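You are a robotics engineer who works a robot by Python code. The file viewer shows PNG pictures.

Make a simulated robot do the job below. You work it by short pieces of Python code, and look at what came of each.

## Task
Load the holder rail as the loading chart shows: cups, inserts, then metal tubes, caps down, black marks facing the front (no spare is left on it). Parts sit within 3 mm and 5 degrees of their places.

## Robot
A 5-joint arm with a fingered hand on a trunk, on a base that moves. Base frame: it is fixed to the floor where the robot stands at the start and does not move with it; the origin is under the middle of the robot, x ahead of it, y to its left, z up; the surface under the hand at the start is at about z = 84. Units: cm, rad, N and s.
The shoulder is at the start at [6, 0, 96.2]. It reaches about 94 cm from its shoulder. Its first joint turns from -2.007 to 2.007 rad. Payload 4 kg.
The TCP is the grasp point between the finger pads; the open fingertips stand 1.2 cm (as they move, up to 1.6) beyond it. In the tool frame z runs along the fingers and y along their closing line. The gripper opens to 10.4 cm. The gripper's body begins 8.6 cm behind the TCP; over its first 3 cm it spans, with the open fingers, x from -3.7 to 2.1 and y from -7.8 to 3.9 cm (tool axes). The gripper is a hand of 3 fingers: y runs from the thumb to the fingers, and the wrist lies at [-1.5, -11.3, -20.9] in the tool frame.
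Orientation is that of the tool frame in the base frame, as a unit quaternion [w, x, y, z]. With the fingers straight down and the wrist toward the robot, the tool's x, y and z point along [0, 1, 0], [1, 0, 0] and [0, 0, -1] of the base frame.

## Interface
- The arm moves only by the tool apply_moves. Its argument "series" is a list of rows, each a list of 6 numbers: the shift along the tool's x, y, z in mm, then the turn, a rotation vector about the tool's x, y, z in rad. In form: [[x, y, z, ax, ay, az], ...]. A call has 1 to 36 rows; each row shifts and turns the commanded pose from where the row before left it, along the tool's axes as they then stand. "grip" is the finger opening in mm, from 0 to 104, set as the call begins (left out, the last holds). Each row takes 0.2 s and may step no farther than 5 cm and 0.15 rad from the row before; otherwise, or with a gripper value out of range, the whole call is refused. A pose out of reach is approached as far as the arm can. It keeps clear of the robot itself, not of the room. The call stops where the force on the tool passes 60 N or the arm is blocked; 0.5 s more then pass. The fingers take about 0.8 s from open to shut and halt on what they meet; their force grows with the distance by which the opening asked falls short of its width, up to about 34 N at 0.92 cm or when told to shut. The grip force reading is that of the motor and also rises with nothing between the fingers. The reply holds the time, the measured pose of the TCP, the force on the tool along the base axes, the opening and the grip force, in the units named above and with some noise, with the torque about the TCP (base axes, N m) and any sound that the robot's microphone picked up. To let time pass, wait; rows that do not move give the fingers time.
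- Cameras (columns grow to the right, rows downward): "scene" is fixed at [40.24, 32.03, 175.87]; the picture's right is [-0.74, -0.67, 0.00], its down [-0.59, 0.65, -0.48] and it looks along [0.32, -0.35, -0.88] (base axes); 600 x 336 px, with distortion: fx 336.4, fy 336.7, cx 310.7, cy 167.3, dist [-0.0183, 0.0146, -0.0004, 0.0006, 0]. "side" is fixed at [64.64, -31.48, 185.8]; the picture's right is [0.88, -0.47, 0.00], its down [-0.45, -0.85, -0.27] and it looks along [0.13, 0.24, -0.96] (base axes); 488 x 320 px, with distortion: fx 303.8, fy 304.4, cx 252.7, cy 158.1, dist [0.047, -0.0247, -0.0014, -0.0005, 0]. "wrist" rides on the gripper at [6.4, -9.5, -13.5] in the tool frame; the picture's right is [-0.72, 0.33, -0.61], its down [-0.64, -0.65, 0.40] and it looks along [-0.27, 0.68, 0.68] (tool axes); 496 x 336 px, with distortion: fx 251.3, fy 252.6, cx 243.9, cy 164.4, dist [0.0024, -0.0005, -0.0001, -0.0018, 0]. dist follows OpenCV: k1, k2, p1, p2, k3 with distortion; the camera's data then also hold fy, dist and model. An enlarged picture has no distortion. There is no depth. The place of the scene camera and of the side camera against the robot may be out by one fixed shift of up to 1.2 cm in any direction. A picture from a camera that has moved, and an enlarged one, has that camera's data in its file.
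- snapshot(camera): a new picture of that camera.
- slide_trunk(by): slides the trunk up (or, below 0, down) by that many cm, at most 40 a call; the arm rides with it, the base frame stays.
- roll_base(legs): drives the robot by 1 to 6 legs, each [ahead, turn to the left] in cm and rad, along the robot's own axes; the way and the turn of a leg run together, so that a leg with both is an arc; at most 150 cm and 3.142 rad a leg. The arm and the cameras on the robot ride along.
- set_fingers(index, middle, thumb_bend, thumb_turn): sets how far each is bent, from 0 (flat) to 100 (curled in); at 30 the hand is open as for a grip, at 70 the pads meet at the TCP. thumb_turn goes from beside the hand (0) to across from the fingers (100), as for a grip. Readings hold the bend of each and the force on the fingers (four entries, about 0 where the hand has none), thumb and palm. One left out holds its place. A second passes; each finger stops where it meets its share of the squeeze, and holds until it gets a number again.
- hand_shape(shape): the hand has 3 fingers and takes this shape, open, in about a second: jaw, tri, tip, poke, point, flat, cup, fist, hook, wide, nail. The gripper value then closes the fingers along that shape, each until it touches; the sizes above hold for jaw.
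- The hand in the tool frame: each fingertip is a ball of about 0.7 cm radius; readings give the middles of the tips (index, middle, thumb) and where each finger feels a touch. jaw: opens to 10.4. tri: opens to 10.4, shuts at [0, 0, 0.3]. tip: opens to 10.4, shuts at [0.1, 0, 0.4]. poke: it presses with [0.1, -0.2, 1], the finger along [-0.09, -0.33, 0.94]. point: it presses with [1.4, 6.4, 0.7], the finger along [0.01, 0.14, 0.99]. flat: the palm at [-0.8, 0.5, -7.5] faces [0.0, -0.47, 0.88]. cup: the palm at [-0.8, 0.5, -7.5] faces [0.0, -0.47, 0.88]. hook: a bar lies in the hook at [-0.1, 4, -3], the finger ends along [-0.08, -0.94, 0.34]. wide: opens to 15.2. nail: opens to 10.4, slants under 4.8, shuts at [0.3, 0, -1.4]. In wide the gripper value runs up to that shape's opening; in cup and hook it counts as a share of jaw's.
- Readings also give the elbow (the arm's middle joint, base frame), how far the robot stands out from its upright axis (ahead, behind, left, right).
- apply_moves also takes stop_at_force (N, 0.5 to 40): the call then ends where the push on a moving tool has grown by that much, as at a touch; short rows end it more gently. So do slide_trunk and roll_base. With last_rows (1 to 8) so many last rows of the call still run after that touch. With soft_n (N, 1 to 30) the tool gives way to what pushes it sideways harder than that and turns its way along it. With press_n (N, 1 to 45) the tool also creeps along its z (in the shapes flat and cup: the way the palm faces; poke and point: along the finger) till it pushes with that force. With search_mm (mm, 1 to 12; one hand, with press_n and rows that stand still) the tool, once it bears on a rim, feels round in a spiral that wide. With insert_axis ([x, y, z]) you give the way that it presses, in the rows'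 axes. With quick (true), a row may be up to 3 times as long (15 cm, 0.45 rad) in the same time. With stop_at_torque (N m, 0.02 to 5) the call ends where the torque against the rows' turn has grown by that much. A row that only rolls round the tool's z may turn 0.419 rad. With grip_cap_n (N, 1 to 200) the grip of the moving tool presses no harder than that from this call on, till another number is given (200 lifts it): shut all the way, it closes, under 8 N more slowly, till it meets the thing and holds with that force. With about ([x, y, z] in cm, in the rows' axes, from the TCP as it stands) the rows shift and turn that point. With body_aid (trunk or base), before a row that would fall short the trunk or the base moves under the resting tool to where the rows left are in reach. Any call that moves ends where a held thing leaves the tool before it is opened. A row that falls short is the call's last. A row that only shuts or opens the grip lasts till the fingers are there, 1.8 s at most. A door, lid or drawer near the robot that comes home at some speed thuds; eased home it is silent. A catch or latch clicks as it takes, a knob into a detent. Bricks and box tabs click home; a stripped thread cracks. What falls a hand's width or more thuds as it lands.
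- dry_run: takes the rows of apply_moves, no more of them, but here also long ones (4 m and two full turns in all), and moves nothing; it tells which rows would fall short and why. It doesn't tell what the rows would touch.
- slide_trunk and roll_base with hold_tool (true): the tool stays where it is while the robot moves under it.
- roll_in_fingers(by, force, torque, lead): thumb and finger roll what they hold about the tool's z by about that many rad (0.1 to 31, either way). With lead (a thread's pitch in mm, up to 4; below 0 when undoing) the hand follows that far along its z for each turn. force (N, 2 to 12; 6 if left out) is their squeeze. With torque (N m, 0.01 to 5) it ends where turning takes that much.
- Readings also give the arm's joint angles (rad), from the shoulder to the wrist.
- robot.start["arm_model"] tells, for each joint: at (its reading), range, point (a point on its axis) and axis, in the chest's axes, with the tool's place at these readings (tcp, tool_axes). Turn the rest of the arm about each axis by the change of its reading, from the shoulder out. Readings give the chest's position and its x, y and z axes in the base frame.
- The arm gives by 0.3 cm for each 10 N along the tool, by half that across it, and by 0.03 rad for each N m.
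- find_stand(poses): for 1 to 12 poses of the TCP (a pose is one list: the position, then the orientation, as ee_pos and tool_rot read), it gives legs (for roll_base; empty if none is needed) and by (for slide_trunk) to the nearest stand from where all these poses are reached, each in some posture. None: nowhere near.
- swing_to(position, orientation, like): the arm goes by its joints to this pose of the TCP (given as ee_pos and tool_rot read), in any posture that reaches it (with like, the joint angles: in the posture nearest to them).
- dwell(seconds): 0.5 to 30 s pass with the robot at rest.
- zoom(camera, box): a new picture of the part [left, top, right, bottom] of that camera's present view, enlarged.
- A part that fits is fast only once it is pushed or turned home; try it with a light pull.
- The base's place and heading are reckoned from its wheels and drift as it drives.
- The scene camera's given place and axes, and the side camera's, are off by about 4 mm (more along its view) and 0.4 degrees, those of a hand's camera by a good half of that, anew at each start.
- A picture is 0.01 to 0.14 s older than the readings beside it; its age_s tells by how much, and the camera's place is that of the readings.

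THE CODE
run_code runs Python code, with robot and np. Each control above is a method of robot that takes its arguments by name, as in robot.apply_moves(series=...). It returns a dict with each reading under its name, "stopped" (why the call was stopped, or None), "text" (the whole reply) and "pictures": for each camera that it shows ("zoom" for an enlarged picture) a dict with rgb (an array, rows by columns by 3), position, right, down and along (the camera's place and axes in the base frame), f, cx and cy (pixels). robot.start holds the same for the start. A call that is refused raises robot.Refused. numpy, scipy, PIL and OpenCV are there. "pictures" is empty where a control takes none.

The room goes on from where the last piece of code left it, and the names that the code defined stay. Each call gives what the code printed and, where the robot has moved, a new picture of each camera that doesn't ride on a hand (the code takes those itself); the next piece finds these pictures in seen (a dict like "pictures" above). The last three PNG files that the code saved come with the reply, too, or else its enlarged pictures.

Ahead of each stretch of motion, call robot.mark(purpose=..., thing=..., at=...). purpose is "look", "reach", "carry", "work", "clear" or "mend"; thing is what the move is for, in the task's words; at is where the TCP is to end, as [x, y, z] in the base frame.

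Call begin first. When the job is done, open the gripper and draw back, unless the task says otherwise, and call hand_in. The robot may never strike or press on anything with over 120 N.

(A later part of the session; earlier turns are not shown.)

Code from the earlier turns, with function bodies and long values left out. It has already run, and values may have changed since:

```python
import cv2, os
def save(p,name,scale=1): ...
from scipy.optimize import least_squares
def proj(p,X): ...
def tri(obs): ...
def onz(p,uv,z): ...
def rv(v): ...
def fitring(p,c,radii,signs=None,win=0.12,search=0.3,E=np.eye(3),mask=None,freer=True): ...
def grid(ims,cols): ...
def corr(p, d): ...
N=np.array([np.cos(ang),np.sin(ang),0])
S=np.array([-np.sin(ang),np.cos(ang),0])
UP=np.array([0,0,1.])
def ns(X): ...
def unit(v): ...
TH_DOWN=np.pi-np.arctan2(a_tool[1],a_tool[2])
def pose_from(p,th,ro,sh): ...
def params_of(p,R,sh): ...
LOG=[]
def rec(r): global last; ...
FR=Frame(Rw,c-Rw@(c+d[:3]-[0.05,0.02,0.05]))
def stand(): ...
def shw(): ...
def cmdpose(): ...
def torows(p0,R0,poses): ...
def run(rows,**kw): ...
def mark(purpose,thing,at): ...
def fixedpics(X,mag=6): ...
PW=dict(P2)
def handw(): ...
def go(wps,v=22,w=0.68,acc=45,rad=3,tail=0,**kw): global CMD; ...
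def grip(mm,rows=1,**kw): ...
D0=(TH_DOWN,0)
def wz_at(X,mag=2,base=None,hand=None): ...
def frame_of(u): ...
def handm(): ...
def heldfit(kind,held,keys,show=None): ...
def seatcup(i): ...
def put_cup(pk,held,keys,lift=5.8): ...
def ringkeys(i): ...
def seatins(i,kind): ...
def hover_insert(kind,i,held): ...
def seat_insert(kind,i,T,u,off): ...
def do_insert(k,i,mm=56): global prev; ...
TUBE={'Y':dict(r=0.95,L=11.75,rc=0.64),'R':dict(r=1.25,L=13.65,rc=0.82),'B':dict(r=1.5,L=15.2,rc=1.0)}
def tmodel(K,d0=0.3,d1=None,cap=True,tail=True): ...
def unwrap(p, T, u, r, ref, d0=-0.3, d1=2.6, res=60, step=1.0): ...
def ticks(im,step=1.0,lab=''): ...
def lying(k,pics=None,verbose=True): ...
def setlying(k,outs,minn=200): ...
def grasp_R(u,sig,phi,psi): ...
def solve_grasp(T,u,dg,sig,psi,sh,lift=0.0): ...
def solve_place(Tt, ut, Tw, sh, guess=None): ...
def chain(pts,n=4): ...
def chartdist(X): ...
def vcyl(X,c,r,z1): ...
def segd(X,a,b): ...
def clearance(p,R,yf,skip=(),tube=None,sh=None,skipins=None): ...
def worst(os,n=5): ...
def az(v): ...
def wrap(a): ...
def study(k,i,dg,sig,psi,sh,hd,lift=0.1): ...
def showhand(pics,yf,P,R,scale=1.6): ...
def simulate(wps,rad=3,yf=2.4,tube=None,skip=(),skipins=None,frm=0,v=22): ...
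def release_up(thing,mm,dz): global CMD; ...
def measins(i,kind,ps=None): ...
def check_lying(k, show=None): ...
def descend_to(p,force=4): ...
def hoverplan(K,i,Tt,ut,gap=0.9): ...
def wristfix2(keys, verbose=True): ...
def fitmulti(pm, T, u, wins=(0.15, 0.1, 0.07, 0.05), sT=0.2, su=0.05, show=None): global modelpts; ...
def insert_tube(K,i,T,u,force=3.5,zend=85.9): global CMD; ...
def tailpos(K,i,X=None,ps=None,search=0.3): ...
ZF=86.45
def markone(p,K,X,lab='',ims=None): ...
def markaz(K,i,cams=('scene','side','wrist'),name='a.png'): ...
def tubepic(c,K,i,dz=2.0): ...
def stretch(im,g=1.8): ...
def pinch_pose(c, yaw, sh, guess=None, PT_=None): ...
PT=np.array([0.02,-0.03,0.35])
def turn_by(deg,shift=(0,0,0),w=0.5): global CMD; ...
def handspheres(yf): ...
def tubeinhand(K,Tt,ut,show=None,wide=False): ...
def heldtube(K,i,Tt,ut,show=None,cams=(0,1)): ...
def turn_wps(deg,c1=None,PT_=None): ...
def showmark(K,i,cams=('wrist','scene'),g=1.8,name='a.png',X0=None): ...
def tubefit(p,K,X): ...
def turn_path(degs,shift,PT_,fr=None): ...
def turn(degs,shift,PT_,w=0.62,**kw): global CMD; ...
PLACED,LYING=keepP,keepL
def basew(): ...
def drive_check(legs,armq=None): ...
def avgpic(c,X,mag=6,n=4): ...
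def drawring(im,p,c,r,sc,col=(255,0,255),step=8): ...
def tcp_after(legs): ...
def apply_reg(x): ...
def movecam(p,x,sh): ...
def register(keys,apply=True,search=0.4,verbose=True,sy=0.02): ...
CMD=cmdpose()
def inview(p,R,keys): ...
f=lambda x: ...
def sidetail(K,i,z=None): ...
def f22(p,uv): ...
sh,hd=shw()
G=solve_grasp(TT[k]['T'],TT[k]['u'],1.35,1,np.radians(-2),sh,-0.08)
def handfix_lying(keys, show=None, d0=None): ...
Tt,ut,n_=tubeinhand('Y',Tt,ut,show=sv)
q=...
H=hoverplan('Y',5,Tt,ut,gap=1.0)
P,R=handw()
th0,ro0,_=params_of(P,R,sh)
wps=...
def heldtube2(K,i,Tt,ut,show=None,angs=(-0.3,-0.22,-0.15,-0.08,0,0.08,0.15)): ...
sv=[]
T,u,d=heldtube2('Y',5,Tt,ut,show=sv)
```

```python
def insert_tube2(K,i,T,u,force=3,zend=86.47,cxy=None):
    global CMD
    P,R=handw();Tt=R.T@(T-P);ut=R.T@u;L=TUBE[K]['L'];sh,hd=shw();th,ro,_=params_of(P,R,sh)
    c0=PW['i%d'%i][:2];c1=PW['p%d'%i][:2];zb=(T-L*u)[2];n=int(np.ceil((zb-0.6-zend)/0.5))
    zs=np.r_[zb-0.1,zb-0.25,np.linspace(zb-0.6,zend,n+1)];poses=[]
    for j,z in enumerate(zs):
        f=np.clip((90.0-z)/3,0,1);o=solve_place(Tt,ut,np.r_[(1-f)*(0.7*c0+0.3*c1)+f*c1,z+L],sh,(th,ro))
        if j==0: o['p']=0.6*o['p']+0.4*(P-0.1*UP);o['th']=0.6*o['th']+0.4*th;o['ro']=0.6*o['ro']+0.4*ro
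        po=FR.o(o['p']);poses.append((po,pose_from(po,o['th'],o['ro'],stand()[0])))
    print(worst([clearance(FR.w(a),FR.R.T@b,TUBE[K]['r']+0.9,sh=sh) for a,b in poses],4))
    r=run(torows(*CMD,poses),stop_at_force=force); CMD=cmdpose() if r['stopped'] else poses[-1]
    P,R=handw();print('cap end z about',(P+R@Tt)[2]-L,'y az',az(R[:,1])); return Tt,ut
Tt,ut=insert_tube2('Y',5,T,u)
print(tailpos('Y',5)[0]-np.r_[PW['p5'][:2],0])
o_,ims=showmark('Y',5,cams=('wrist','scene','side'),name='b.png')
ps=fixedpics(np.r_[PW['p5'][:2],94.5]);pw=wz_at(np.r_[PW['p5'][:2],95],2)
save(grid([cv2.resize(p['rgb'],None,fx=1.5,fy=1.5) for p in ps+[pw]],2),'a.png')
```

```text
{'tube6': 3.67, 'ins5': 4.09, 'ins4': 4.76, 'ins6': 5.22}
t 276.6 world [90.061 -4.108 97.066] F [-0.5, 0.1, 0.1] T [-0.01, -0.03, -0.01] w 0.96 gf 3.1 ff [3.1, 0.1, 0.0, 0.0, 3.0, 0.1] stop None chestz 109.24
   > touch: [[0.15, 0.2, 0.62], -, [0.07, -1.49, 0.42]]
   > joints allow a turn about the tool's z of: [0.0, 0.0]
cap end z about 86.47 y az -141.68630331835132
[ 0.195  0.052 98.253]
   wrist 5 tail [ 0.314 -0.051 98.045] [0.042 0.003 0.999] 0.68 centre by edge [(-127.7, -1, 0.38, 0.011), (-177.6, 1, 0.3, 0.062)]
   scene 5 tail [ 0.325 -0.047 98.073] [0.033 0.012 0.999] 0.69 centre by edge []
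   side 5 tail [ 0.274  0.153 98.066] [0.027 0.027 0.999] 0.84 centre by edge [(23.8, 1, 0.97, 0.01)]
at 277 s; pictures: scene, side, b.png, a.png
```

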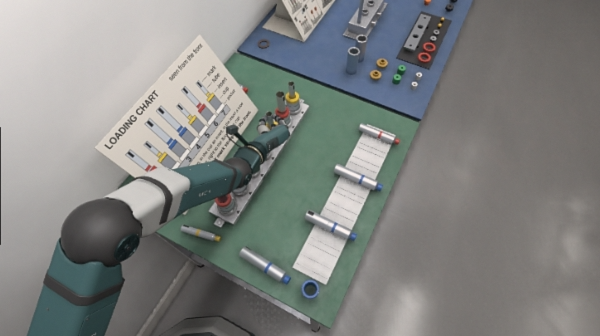

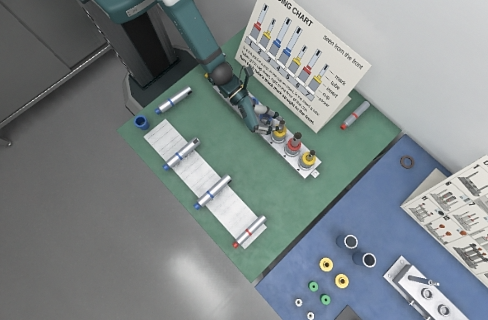

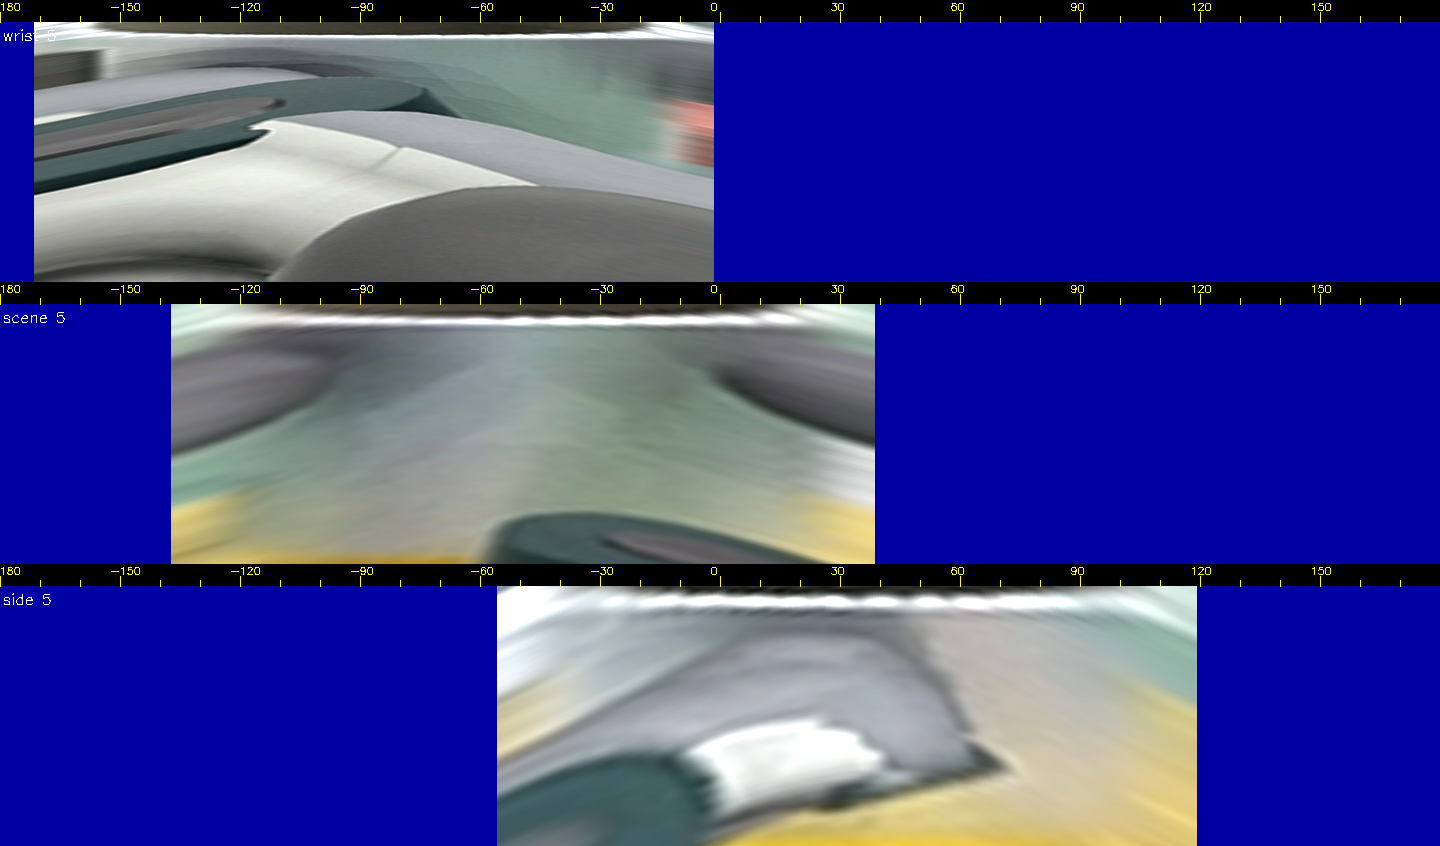

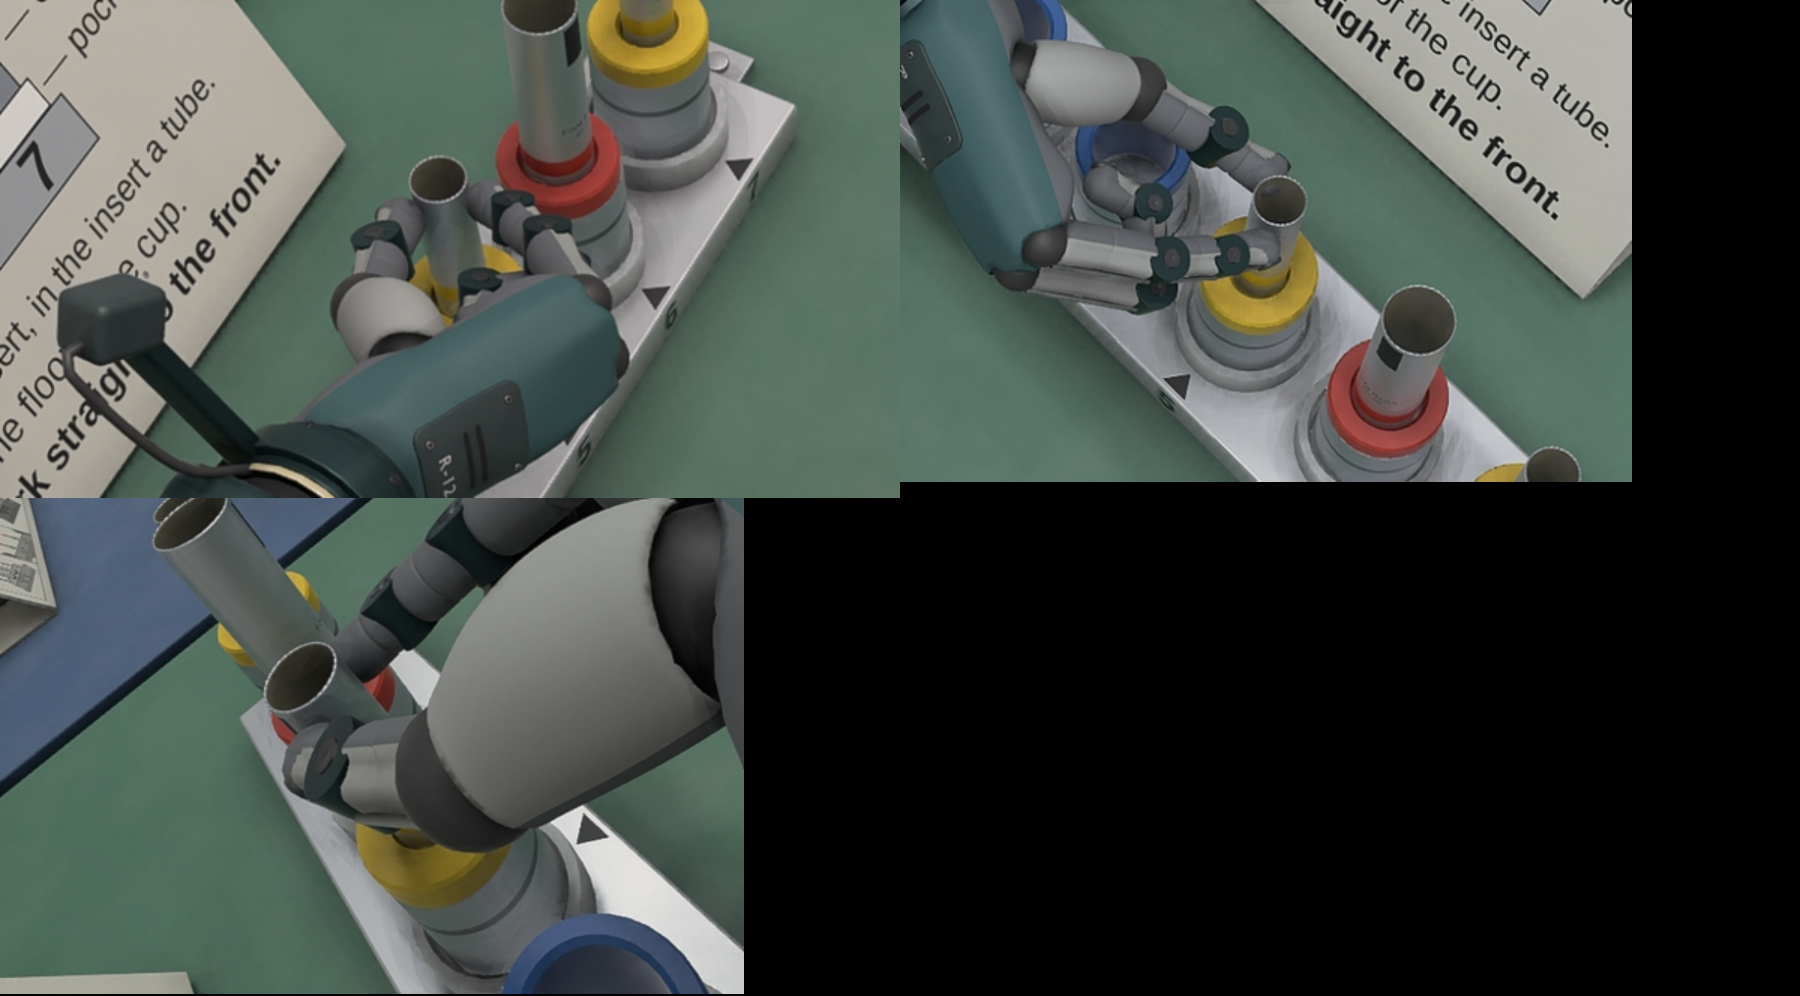

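```python
YV=np.array([0,1.,0])
def pinch_pose(c,yaw,sh,guess=None,PT_=None):
    PT_=PT if PT_ is None else PT_
    yv=np.cos(np.radians(yaw))*N+np.sin(np.radians(yaw))*S
    def f(x):
        R=pose_from(x[:3],x[3],x[4],sh); return np.r_[x[:3]+R@PT_-c,20*(R@YV-yv)]
    s=least_squares(f,np.r_[c,guess if guess is not None else D0]); assert s.cost<1e-8,('no pinch pose',yaw)
    return s.x[:3],s.x[3],s.x[4]
def turn_path(degs,shift,PT_,fr=None,arch=0):
    sh,hd=shw();P,R=handw();c=P+R@PT_;y0=az(R@YV);th,ro,_=params_of(P,R,sh);wps=[];g=(th,ro);a=0;shift=np.array(shift,float)
    for j,b in enumerate(degs):
        for t in np.linspace(0,1,max(2,int(abs(b-a)/2.5)+2))[1:]:
            o=pinch_pose(c+(min(1,t*(fr or 1)) if j==0 else 1)*shift+arch*np.sin(np.pi*t)**2*UP,y0+a+t*(b-a),sh,g,PT_);wps.append(o);g=o[1:]
        a=b
    return wps
ft=np.array([l['fingertips'] for l in LOG[-3:]]);print(ft[:,[0,2]])
dv=unit((ft[-2:,0]-ft[-2:,2]).mean(0));P,R=handw();print('ball line',dv,'world',R@dv,'tube in tool',R.T@unit(np.array([0.03,0.02,1])),'vertical in tool',R.T@UP)
```

```text
[[[ 0.12  0.83  0.42]
  [-0.01 -2.22  0.27]]

 [[ 0.11  0.6   0.36]
  [-0.06 -2.19  0.3 ]]

 [[ 0.17  0.73  0.38]
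  [-0.06 -2.19  0.3 ]]]
ball line [0.07  0.997 0.024] world [-0.552 -0.834  0.008] tube in tool [ 0.927 -0.081 -0.367] vertical in tool [ 0.924 -0.047 -0.379]
at 277 s; pictures: none, as the robot has not moved
```

```python
YV=dv;PTY=np.array([0.07,-0.63,0.45])
wps=turn_path([92],(-0.2,-0.05,-0.2),PTY,fr=4)
rows=simulate(wps,rad=0.5,yf=1.0)
print(az(R@YV),wps[0][1:],wps[-1][1:],params_of(P,R,sh))
mark('work','yellow tube in pocket 5',wps[-1][0])
r=go(wps,w=0.66,rad=0.5,grip_cap_n=3.5)
print(last['fingertips'])
print(tailpos('Y',5,search=0.5)[:2])
o_,ims=showmark('Y',5,cams=('wrist','scene','side'),name='b.png')
ps=fixedpics(np.r_[PW['p5'][:2],94.5]);pw=wz_at(np.r_[PW['p5'][:2],95],2)
save(grid([cv2.resize(p['rgb'],None,fx=1.5,fy=1.5) for p in ps+[pw]],2),'a.png')
```

```text
rows 22 max step 1.0 0.13 {'tube6': 1.05, 'ins5': 4.02, 'ins4': 4.89, 'ins6': 4.96, 'ins3': 5.88, 'ins2': 6.1}
-138.8704690470262 (np.float64(2.0327489392187776), np.float64(1.2558957313580263)) (np.float64(2.2293260788908356), np.float64(-0.8244000561697427)) (np.float64(1.9082510377346646), np.float64(1.3678067587203562), np.float64(1.5484035268103406e-05))
t 280.2 world [90.648 -4.467 97.026] F [0.0, 0.1, 0.2] T [-0.04, 0.0, -0.02] w 0.0 gf 0.9 ff [0.0, 0.0, 0.0, 0.0, 0.0, 0.0] stop stopped in row 16: the held thing left the tool; the commanded pose is now the measured one chestz 109.24
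   > joints allow a turn about the tool's z of: [0.0, 0.0]
   > stopped in row 16: the held thing left the tool; the commanded pose is now the measured one
[[0.18, 0.44, 0.39], [-0.91, -0.32, -4.68], [0.02, -0.96, 0.26]]
(array([90.685, -4.283, 98.05 ]), 0)
   wrist 5 tail [-0.354  0.321 98.062] [ 0.045 -0.009  0.999] 0.31 centre by edge [(-146.2, -1, 0.6, 0.082), (-186.8, 1, 0.64, 0.031)]
   scene 5 tail [ 0.324 -0.509 98.048] [-0.004 -0.001  1.   ] 0.18 centre by edge [(-64.8, -1, 0.81, 0.021), (-103.4, 1, 0.87, 0.012)]
   side 5 tail [-0.148 -0.305 98.023] [ 0.012 -0.049  0.999] 0.2 centre by edge [(61.7, -1, 0.97, 0.039), (21.5, 1, 0.95, 0.025)]
at 280 s; pictures: scene, side, b.png, a.png
```

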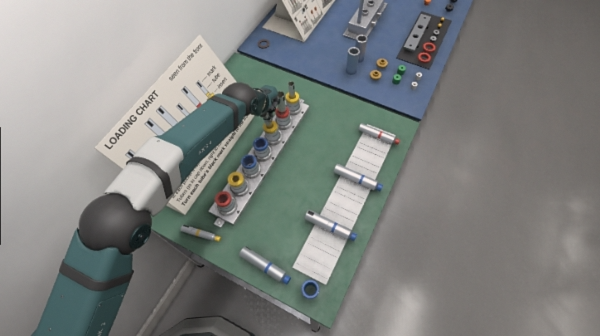

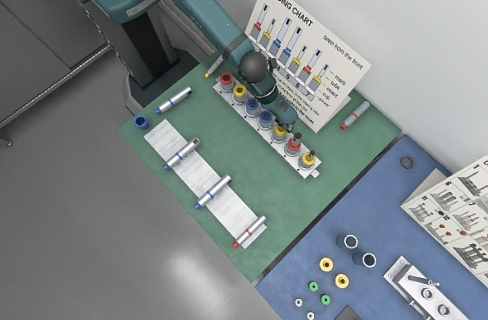

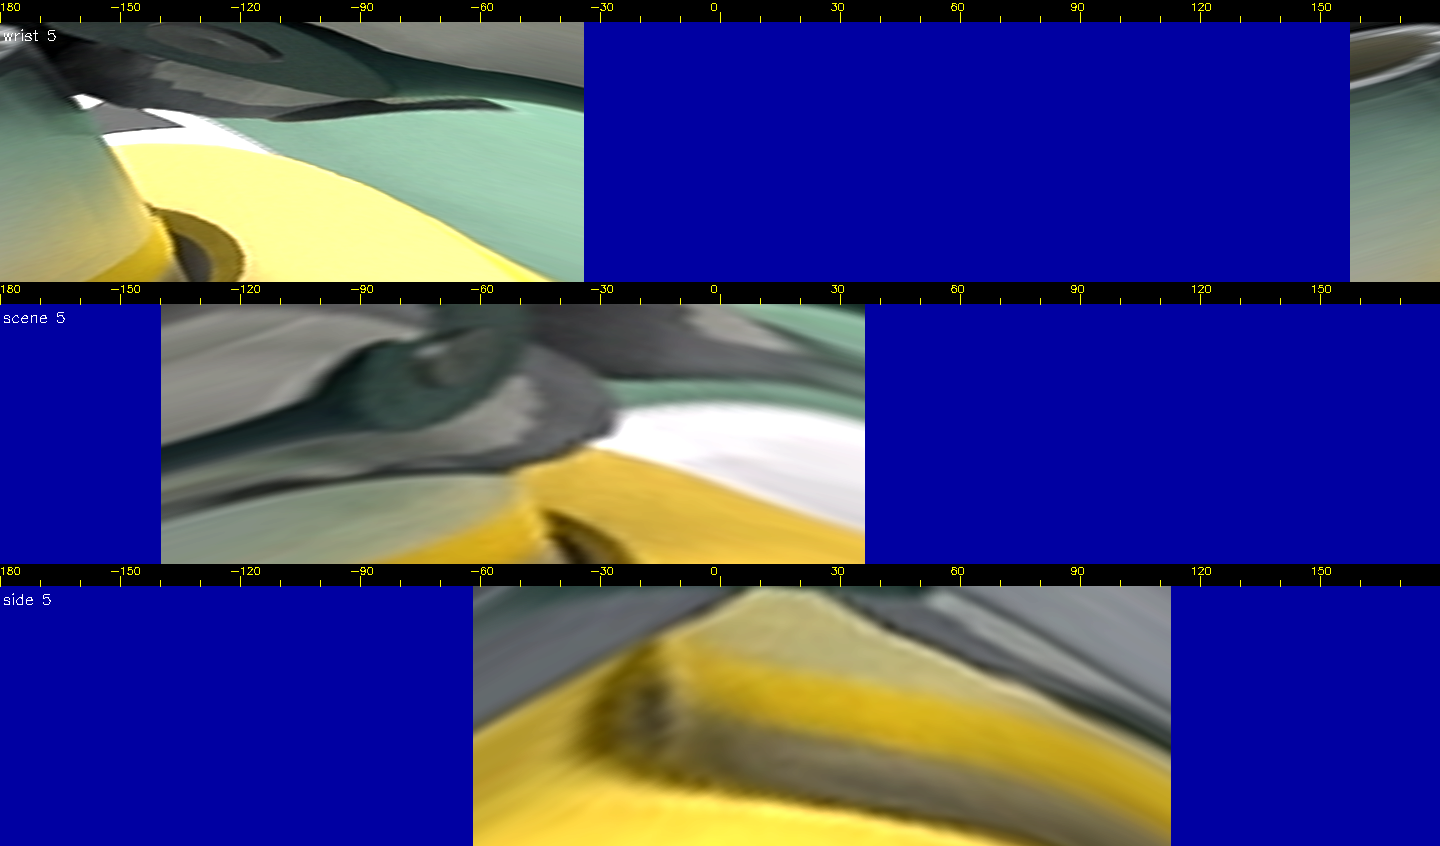

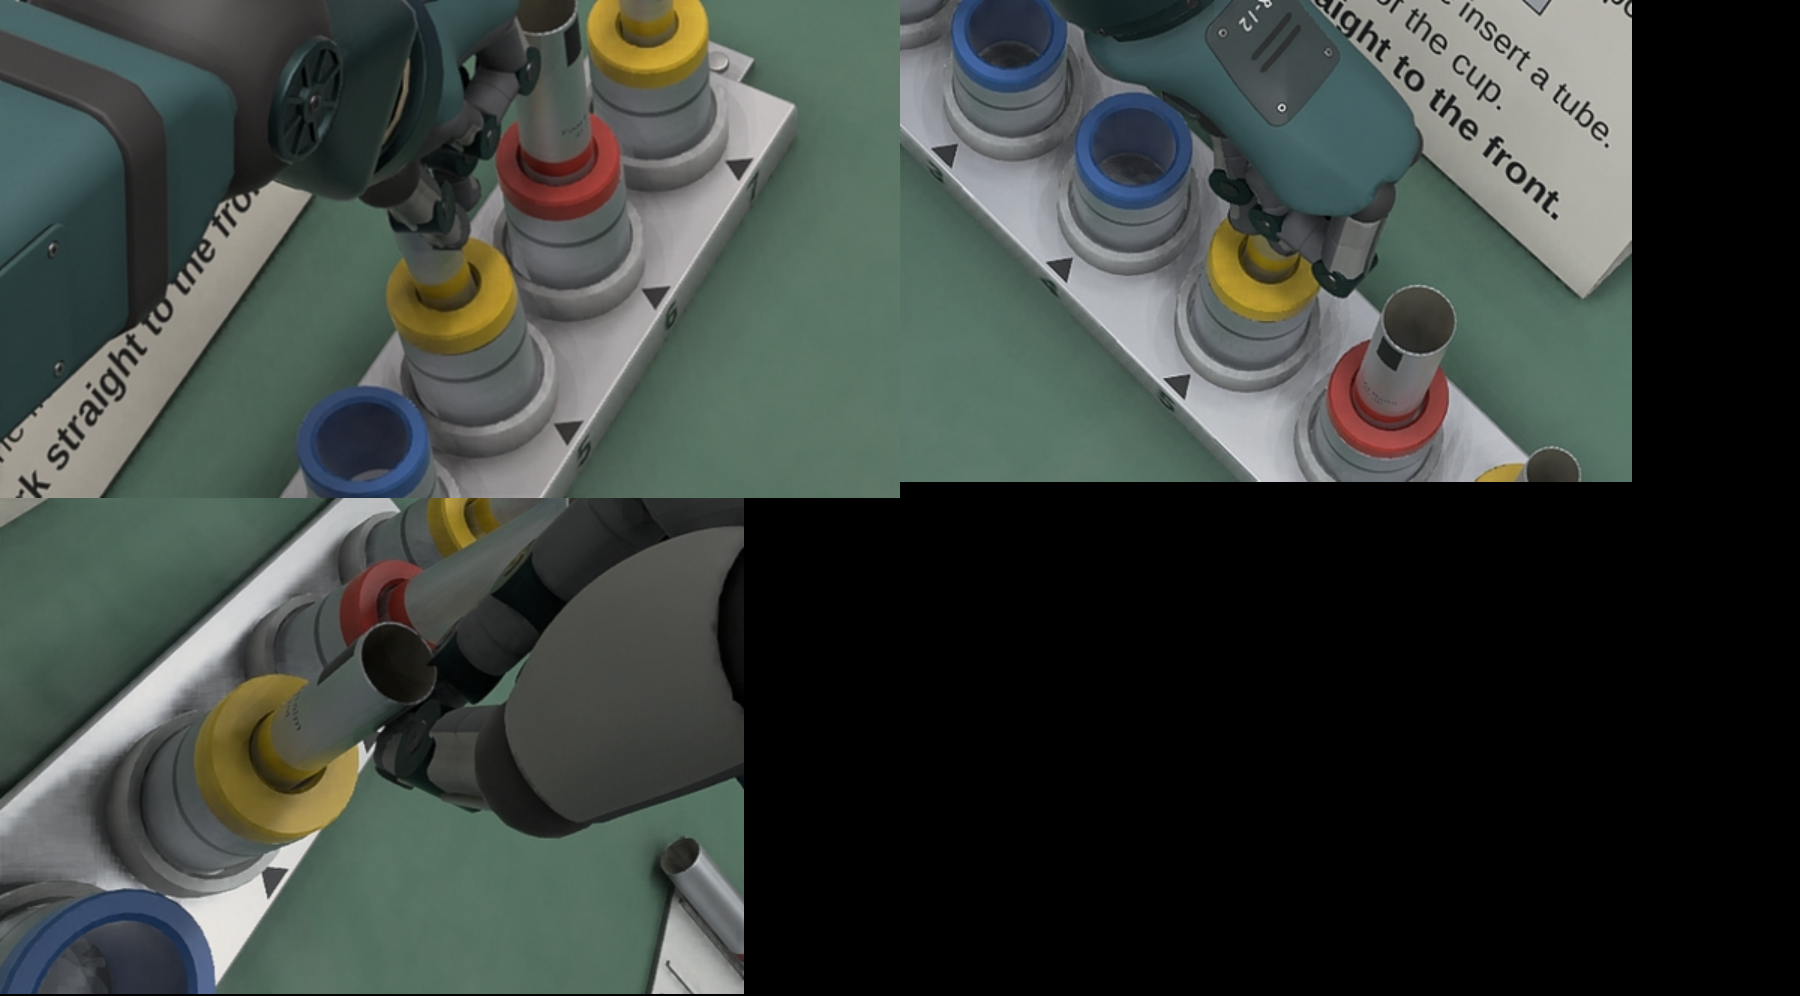

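```python
P,R=handw();print(az(R[:,1]),ns(P+R@PT-np.r_[PW['p5'][:2],0]));mark('mend','yellow tube in pocket 5',P)
r=grip(30,rows=3)
print(last['fingertips'])
def wristtail(K,i,d=None,X0=None,show=None):
    d=wristfix2(['i%d'%j for j in(i-1,i-2,i+1,i+2)],verbose=False)[0] if d is None else d
    X=np.r_[PW['p%d'%i][:2],ZF+TUBE[K]['L']] if X0 is None else X0
    pw=corr(wz_at(X-2*UP,2.4),np.r_[d,0,0,0]);r_=TUBE[K]['r']
    c,rr,q=fitring(pw,X,[r_-0.06,r_+0.02],signs=[1,-1],search=0.9,win=0.08,freer=False)
    T,u,q=tubefit(pw,K,c);return T,u,q,d,pw
T,u,q,d,pw=wristtail('Y',5);print(T-np.r_[PW['p5'][:2],0],u,q,d)
im,vis=unwrap(pw,T,u,0.95,-N,d1=4.9,res=50,step=0.25);save(ticks(stretch(im,1.8),0.25,'w'),'b.png')
ps=fixedpics(np.r_[PW['p5'][:2],93])
save(grid([cv2.resize(p['rgb'],None,fx=1.5,fy=1.5) for p in ps+[pw]],2),'a.png')
```

```text
-81.82197224021799 [-0.003 -0.247 96.789]
t 281.7 world [90.668 -4.465 97.016] F [0.0, -0.3, -1.1] T [-0.04, 0.01, -0.01] w 2.85 gf 0.0 ff [0.1, 0.0, 0.0, 0.1, 0.1, 0.1] stop None chestz 109.24
   > mean force: [-0.17, 0.03, 0.05]
   > joints allow a turn about the tool's z of: [0.0, 0.0]
[[-0.02, 2.24, 0.46], [-0.87, -0.39, -4.69], [0.01, -2.32, 0.31]]
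[-0.021 -0.051 98.024] [-0.003 -0.013  1.   ] 0.6875 [-0.211 -0.059  0.092]
at 282 s; pictures: scene, side, b.png, a.png
```

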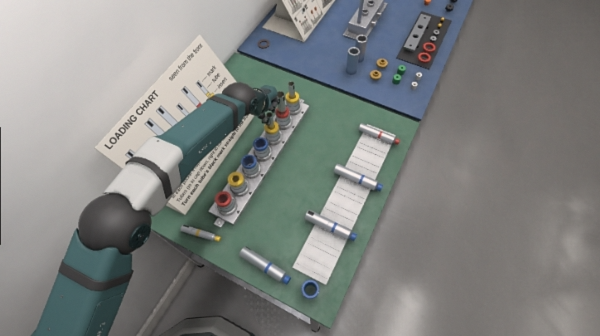

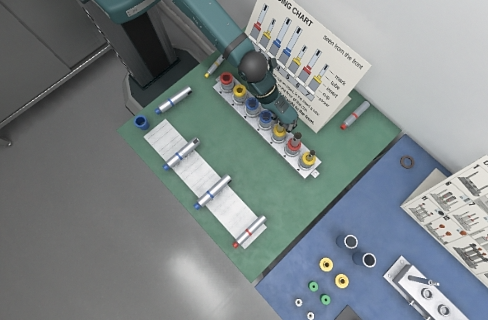

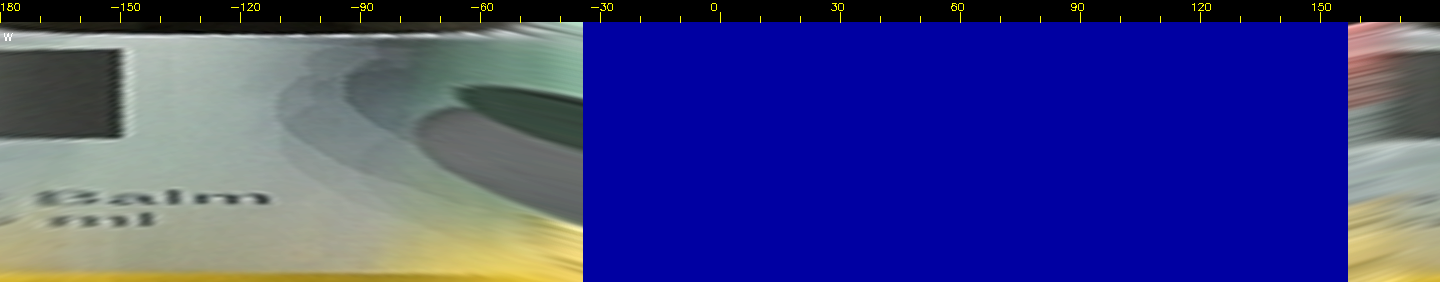

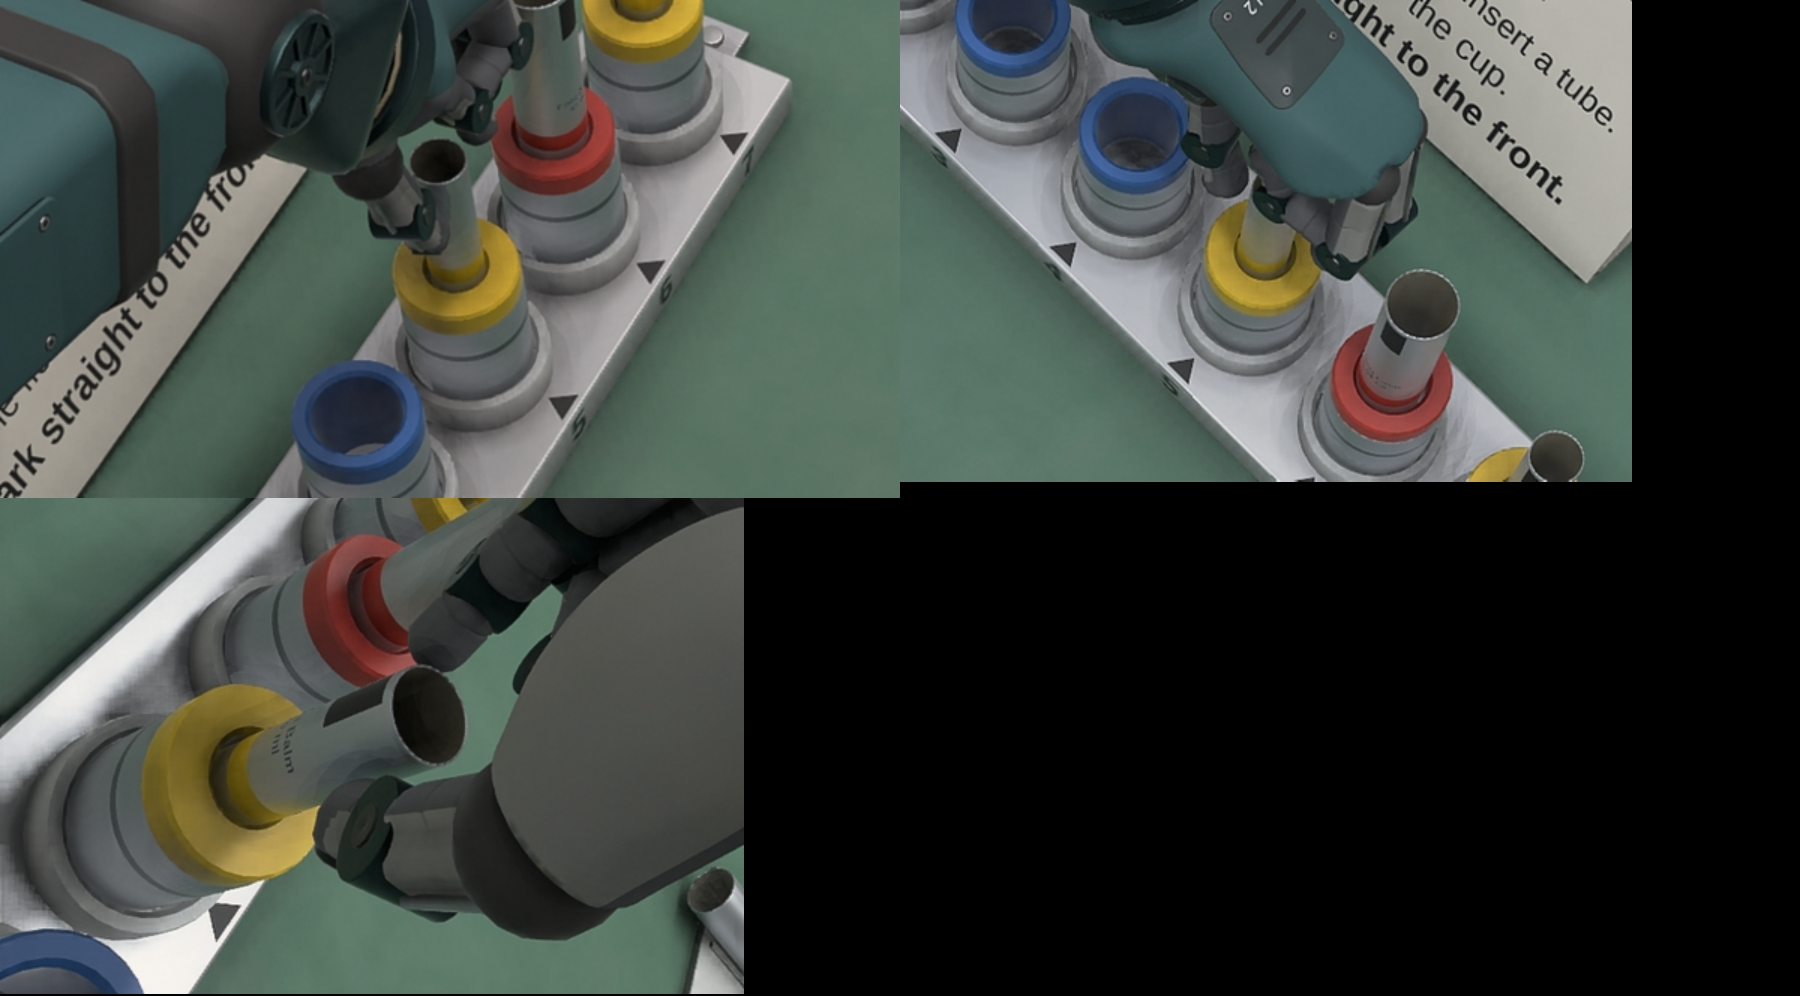

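```python
YV=np.array([0,1.,0])
c=np.r_[T[:2],96.8]-d;Rd=pose_from(c,TH_DOWN,0,sh);p=c-Rd@np.array([0.02,-0.04,0.36])
print(worst([clearance(p,Rd,2.1,sh=sh)],3),az(Rd[:,1]))
mark('work','yellow tube in pocket 5',p)
r=go([(p,TH_DOWN,0)],tail=1)
T,u,q,d,pw=wristtail('Y',5);P,R=handw();print('tail',T-np.r_[PW['p5'][:2],0],u,q,d,'axis in tool',R.T@(T-1.25*u-P-d))
```

```text
{'tube6': 0.47, 'ins5': 3.85, 'ins6': 4.33} -87.77094764721257
t 282.8 world [90.803 -4.245 97.156] F [-0.2, -0.2, -0.2] T [-0.02, 0.02, 0.0] w 2.85 gf 0.1 ff [0.0, 0.0, 0.0, 0.1, 0.1, 0.1] stop None chestz 109.24
   > joints allow a turn about the tool's z of: [0.0, 0.0]
tail [-0.033 -0.059 98.022] [-0.006 -0.013  1.   ] 0.7013888888888888 [-0.296  0.044  0.178] axis in tool [0.069 0.075 0.474]
at 283 s; pictures: scene, side, 1138_zoom.png, 1139_zoom.png, 1140_zoom.png
```

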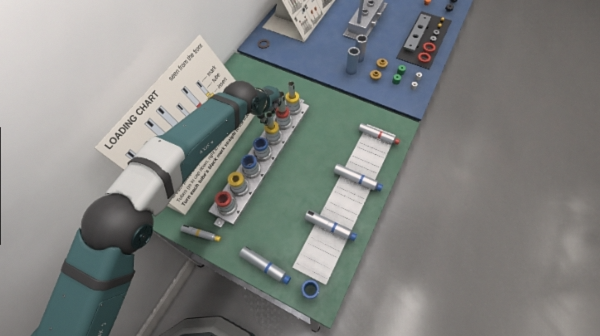

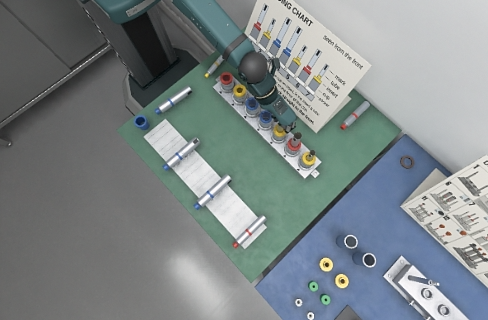

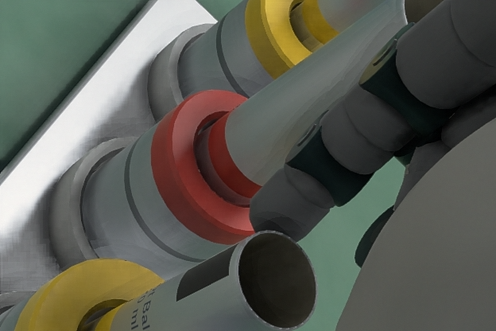

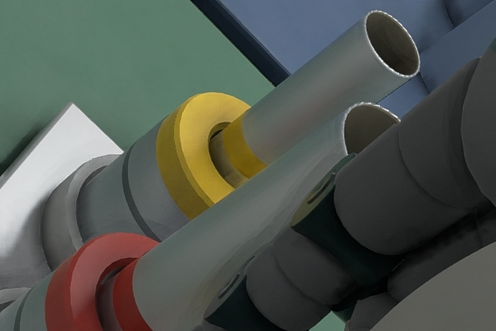

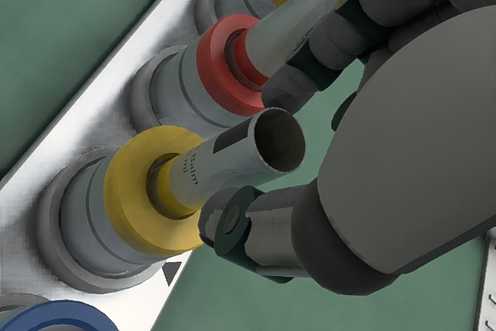

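```python
r=rec(robot.roll_in_fingers(by=-1.85,force=4));print({k_:v for k_,v in r.items() if k_ not in('pictures','text','chest axes','elbow','stands out','joint angles','bend')})
CMDk=CMD;c2=cmdpose();print('cmd change',c2[0]-CMD[0]);CMD=c2
T,u,q,d,pw=wristtail('Y',5);P,R=handw();print('tail',T-np.r_[PW['p5'][:2],0],u,q,d,'axis in tool',R.T@(T-1.25*u-P-d))
o_,ims=showmark('Y',5,cams=('wrist','scene','side'),name='b.png')
ps=fixedpics(np.r_[PW['p5'][:2],94.5])
save(grid([cv2.resize(p['rgb'],None,fx=1.5,fy=1.5) for p in ps+[pw]],2),'a.png')
```

```text
{'stopped': None, 'clock': 293.7, 'ee_pos': [81.32, -7.31, 97.22], 'tool_rot': [-0.001, 0.993, 0.119, -0.001], 'contact_force': [0.1, -0.4, -0.2], 'mean force': [-0.1, -0.15, 0.23], 'ft_torque': [0.01, 0.01, 0.01], 'grip_width': 2.27, 'grip_force': 0.1, 'shape': 'tip', 'finger forces': [0.1, 0.1, 0.1, 0.1, 0.1, 0.0], 'fingertips': [[0.12, 1.67, 0.38], [-0.87, -0.34, -4.69], [0.03, -2.22, 0.29]], 'trunk travel left (down, up)': [-60.5, 38.5], 'robot x, y, heading': [60.78, 72.3, -1.36], 'chest position': [60.93, 72.26, 109.24], 'fingers rolled': -1.798, 'strokes': 4}
cmd change [-0.046 -0.02   0.009]
tail [ 0.021  0.046 98.042] [-0.004 -0.013  1.   ] 0.7222222222222222 [-0.242  0.056  0.159] axis in tool [ 0.144 -0.024  0.443]
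   wrist 5 tail [ 0.196 -0.004 98.049] [-0.002 -0.008  1.   ] 0.78 centre by edge []
   scene 5 tail [ 0.021  0.151 98.058] [ 0.009 -0.003  1.   ] 0.6 centre by edge [(1.1, -1, 0.86, 0.058), (-1.9, 1, 0.31, 0.021)]
   side 5 tail [-0.324 -0.236 98.072] [-0.019 -0.007  1.   ] 0.12 centre by edge [(3.1, -1, 0.6, 0.04), (-0.5, 1, 0.98, 0.076)]
at 294 s; pictures: scene, side, b.png, a.png
```

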